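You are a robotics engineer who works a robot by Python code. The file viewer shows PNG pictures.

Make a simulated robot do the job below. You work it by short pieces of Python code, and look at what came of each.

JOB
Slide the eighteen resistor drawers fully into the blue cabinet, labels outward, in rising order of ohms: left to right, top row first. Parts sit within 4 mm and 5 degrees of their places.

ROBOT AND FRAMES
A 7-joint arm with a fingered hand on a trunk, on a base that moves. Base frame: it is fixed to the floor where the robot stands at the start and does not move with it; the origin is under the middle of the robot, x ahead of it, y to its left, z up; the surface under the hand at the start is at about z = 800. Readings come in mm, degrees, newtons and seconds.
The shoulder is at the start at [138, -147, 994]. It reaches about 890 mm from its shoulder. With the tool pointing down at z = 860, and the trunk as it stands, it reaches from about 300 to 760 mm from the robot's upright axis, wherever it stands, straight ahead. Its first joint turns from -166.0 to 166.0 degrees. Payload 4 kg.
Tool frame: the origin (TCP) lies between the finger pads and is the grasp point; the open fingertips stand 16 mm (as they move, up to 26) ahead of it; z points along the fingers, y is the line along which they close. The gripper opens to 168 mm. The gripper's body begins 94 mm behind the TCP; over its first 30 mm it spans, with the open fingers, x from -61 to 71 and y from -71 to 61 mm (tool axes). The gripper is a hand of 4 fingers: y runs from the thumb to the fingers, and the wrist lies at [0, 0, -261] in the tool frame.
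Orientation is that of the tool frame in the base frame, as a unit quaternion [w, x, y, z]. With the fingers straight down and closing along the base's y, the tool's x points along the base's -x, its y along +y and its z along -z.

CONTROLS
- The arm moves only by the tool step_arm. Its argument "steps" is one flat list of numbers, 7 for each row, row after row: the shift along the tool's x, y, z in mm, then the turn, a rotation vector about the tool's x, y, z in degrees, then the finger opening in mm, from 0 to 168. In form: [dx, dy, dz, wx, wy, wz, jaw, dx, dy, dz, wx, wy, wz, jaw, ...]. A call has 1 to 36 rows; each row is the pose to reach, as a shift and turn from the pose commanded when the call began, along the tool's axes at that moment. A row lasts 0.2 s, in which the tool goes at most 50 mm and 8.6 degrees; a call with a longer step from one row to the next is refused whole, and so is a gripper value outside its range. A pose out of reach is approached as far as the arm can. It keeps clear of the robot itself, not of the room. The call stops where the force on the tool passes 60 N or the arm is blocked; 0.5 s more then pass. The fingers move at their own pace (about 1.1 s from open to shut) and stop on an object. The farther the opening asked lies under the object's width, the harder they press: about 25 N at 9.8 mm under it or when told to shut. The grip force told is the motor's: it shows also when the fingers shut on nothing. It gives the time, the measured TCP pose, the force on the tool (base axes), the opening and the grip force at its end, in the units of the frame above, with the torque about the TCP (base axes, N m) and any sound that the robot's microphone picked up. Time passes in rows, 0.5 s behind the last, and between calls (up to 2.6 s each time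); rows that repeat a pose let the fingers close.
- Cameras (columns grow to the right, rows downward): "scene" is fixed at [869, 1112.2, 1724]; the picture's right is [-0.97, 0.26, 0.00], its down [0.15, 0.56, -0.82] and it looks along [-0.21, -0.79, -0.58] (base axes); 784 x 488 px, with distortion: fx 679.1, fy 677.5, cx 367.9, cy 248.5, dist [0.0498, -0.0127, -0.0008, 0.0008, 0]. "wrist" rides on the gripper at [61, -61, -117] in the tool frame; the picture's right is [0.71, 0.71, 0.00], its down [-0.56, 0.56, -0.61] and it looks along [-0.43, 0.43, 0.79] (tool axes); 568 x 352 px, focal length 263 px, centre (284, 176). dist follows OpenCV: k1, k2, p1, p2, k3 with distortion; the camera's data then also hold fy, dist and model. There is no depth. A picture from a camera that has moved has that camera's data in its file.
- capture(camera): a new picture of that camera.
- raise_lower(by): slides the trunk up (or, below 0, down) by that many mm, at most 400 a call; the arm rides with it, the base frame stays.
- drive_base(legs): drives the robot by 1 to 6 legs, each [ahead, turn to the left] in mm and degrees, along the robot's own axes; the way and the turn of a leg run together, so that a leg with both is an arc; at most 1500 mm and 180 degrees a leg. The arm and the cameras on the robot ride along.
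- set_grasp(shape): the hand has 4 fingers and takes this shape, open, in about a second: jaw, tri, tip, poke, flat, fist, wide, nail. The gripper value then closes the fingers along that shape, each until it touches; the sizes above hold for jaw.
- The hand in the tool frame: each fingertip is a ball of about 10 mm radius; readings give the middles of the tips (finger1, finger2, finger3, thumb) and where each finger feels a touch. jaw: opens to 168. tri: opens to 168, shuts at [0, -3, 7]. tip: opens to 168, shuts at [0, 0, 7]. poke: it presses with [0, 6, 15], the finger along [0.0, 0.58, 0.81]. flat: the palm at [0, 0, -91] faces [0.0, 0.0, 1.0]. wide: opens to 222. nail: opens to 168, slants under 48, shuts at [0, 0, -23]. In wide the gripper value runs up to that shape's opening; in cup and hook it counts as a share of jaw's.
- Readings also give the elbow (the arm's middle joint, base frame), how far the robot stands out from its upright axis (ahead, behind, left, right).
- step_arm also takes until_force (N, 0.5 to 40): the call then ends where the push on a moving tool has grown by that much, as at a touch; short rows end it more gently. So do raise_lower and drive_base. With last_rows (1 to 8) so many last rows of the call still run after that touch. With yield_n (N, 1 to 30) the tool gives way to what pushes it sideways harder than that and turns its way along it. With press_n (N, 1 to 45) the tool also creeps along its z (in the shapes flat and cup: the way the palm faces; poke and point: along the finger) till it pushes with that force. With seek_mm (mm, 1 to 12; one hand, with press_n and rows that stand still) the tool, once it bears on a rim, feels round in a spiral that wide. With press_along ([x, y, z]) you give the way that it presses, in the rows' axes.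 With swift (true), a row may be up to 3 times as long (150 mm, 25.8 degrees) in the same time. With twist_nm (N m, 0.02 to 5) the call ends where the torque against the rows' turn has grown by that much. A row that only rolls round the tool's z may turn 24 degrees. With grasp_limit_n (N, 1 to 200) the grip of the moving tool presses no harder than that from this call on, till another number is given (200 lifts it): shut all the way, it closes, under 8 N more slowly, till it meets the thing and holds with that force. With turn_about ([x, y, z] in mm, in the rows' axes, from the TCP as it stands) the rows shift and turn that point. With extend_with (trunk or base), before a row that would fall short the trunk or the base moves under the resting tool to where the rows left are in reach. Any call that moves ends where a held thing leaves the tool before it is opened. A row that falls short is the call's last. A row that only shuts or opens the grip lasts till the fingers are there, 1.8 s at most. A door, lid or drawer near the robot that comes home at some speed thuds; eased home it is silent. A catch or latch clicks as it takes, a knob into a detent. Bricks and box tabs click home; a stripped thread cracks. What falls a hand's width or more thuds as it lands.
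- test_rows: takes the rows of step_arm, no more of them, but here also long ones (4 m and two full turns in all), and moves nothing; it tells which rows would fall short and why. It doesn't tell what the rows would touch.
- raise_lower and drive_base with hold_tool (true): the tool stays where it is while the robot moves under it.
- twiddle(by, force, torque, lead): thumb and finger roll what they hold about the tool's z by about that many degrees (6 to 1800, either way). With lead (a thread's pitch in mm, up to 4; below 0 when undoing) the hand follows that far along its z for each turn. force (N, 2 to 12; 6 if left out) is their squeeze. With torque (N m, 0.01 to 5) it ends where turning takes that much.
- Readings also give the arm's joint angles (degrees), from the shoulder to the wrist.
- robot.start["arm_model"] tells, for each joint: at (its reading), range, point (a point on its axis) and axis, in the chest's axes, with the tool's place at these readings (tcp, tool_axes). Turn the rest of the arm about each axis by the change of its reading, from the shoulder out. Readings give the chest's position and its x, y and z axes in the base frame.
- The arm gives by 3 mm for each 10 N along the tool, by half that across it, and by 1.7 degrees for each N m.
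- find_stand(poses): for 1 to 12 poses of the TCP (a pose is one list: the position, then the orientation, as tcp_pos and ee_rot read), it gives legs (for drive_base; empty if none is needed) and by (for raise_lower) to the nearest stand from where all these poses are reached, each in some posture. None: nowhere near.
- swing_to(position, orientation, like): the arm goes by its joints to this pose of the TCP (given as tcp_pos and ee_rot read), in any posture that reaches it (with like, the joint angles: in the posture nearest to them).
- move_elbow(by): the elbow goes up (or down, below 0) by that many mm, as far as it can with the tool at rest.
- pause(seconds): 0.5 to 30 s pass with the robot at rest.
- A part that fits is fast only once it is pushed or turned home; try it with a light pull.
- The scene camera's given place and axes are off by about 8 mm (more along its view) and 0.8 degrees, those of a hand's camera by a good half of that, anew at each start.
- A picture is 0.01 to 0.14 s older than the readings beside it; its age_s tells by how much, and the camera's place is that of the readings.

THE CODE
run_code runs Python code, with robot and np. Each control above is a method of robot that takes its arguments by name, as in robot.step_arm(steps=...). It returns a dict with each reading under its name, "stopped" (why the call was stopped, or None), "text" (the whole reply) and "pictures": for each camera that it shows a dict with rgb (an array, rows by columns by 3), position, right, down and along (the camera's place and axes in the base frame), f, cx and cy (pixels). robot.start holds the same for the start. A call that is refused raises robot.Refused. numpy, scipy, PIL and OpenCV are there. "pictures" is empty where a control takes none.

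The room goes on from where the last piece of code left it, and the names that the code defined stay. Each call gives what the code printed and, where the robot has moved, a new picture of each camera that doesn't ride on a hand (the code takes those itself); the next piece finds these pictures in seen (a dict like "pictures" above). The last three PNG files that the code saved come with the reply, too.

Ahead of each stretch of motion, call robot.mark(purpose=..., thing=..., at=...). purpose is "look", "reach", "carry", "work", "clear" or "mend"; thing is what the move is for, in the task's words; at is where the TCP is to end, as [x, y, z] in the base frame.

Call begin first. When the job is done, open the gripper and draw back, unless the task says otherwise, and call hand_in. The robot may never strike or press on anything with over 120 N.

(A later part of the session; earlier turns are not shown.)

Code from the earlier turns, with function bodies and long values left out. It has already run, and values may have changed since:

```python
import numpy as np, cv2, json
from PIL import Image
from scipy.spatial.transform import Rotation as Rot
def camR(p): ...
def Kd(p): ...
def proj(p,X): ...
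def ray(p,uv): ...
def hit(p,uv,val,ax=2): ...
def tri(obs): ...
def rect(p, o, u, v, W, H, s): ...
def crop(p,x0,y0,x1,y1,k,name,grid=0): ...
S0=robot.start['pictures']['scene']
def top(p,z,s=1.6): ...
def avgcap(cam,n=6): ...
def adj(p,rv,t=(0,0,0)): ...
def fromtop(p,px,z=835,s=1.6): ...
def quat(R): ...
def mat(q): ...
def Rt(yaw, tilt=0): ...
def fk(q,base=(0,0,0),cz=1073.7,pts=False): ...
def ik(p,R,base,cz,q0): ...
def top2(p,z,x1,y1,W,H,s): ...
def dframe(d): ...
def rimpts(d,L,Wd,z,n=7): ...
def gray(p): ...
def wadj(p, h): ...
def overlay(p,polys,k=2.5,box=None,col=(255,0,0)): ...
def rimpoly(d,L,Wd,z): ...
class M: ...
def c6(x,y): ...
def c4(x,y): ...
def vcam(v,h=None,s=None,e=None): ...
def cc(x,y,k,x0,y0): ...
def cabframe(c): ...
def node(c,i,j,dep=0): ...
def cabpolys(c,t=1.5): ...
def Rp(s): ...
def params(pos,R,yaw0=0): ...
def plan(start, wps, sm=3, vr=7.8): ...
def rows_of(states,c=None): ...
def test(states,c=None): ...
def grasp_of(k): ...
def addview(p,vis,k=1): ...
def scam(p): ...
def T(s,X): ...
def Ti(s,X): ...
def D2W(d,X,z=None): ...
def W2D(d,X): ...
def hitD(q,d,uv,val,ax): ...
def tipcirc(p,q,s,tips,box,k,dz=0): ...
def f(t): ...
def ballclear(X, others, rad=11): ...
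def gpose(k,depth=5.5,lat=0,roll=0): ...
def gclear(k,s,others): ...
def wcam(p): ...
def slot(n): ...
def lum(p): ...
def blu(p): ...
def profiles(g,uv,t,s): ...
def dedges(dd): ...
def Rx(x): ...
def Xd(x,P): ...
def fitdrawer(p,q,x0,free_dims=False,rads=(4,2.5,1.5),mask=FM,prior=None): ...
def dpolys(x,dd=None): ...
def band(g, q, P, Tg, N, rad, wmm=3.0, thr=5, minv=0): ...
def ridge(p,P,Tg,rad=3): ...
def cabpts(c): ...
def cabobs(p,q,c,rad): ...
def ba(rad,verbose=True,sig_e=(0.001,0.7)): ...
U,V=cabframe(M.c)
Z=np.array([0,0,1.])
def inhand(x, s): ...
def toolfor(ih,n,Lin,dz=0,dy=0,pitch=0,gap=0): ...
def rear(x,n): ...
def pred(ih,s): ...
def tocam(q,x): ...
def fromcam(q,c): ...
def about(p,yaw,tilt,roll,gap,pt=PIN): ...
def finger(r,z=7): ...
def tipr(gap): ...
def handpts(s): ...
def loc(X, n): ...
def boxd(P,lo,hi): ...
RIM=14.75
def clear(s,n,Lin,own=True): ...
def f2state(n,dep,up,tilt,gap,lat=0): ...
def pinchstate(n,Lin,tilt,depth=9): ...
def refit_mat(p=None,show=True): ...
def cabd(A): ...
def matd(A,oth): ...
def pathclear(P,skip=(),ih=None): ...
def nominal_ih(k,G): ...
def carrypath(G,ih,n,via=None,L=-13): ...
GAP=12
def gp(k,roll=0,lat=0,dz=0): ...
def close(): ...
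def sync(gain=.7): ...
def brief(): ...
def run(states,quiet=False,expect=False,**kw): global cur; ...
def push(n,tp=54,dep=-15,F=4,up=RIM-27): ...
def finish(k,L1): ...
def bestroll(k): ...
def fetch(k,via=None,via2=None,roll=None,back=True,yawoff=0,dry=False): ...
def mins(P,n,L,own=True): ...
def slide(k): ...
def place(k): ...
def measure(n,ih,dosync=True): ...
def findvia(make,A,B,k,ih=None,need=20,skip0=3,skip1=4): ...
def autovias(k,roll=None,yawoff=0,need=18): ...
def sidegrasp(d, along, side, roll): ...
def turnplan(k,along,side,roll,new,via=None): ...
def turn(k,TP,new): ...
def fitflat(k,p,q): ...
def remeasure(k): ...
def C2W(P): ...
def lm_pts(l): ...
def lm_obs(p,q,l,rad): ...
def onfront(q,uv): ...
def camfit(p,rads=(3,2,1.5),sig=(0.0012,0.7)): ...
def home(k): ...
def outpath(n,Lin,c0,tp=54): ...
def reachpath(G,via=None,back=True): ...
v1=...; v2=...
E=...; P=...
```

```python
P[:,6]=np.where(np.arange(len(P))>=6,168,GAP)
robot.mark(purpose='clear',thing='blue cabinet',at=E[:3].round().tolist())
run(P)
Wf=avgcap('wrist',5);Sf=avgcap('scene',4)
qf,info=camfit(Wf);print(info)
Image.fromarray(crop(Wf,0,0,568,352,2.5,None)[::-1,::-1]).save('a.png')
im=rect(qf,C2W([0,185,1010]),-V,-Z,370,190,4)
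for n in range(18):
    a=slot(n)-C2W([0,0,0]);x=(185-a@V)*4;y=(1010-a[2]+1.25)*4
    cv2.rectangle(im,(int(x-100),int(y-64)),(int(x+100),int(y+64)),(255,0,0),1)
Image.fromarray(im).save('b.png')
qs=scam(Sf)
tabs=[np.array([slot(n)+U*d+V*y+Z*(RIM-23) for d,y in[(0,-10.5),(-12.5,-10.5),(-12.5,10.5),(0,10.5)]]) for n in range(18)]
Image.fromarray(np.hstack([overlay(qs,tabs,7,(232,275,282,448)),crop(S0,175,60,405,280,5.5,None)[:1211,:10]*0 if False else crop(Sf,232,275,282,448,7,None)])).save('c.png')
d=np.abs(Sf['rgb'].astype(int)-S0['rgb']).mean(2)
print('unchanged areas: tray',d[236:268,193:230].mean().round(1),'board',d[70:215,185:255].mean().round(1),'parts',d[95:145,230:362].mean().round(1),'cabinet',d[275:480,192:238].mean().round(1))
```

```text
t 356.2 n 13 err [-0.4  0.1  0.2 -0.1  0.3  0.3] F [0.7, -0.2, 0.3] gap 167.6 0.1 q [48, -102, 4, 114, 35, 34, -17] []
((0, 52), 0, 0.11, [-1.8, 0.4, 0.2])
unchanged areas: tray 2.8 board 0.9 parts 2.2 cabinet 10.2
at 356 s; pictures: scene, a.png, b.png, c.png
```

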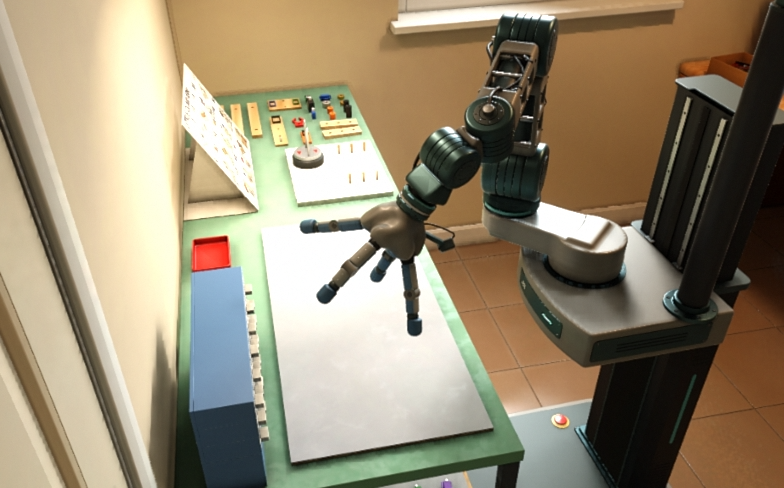

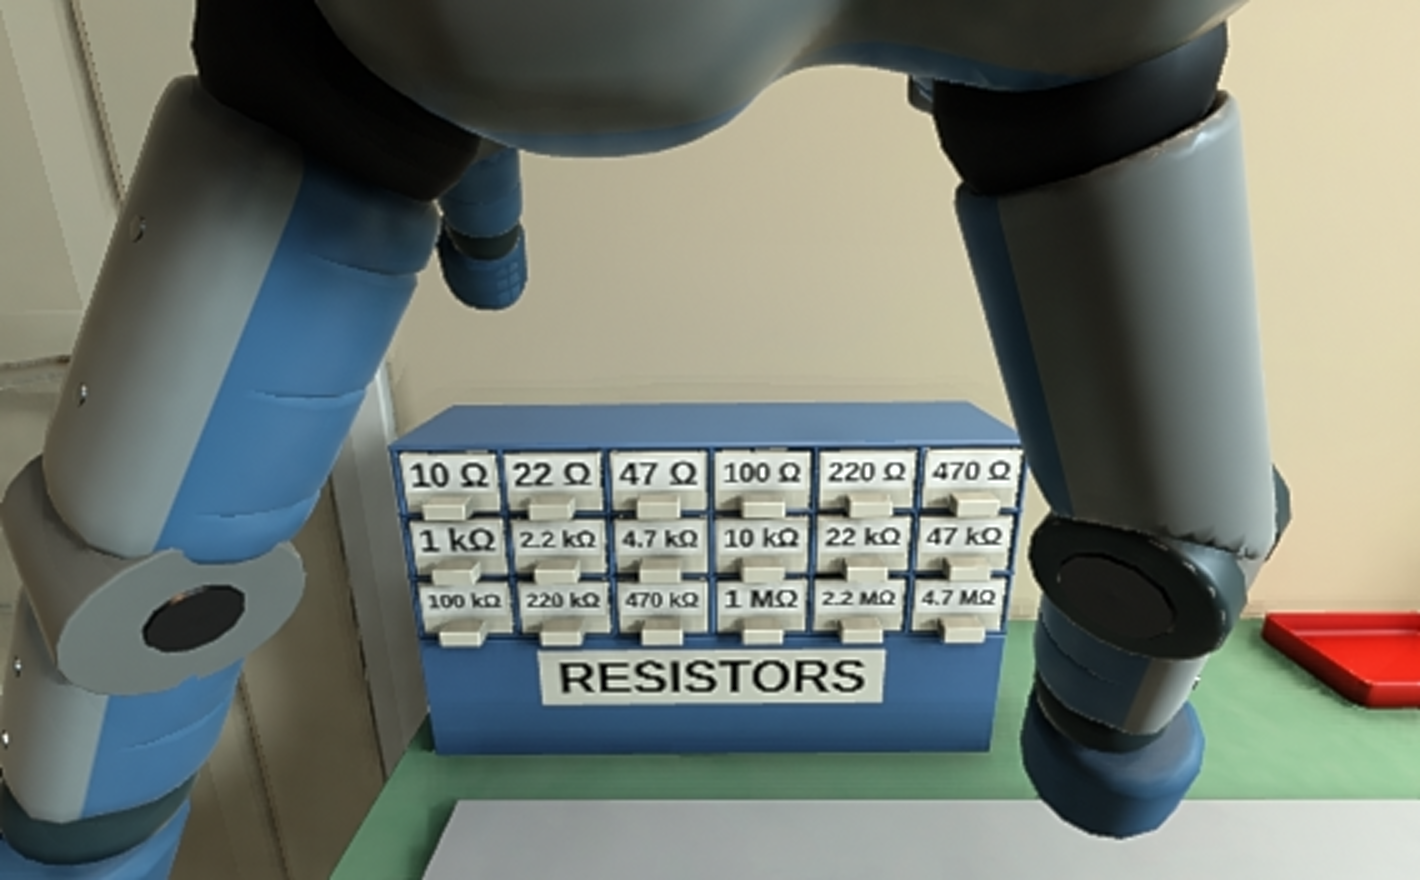

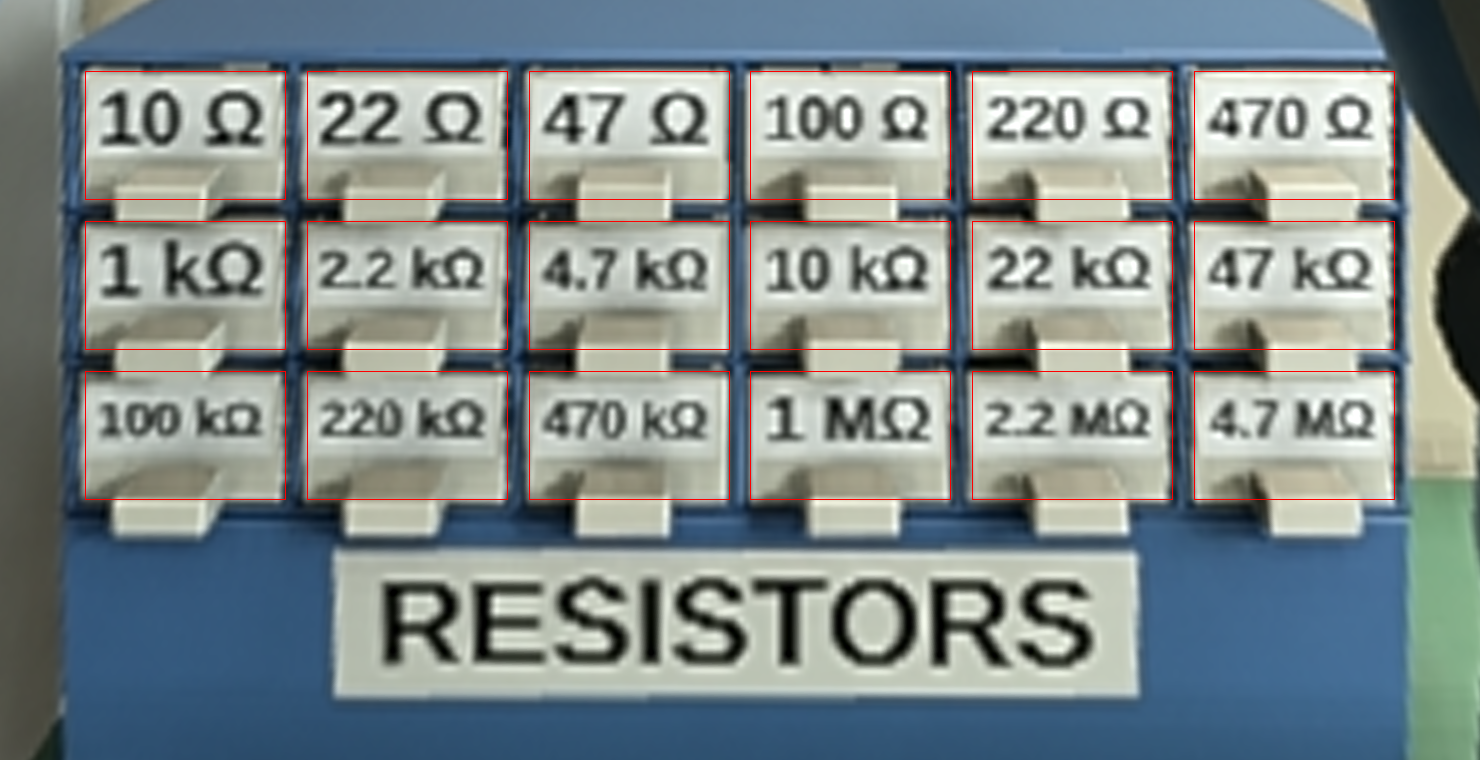

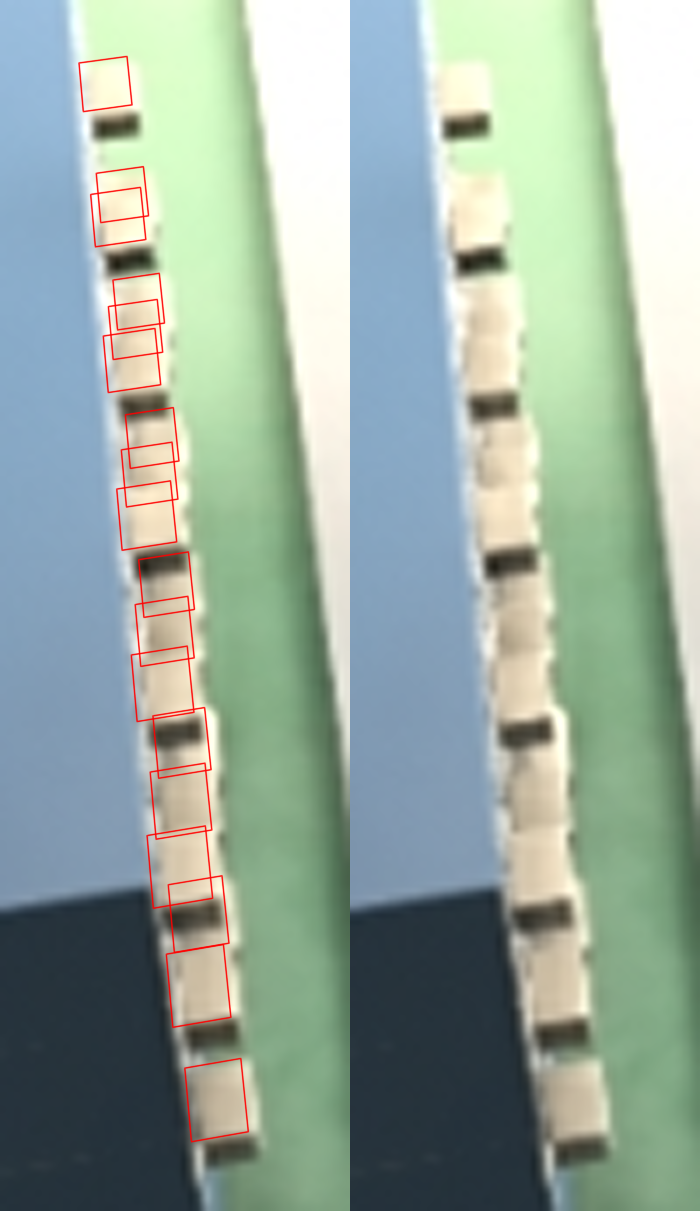

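Request:
hand_in()

```text
Handed in.
```

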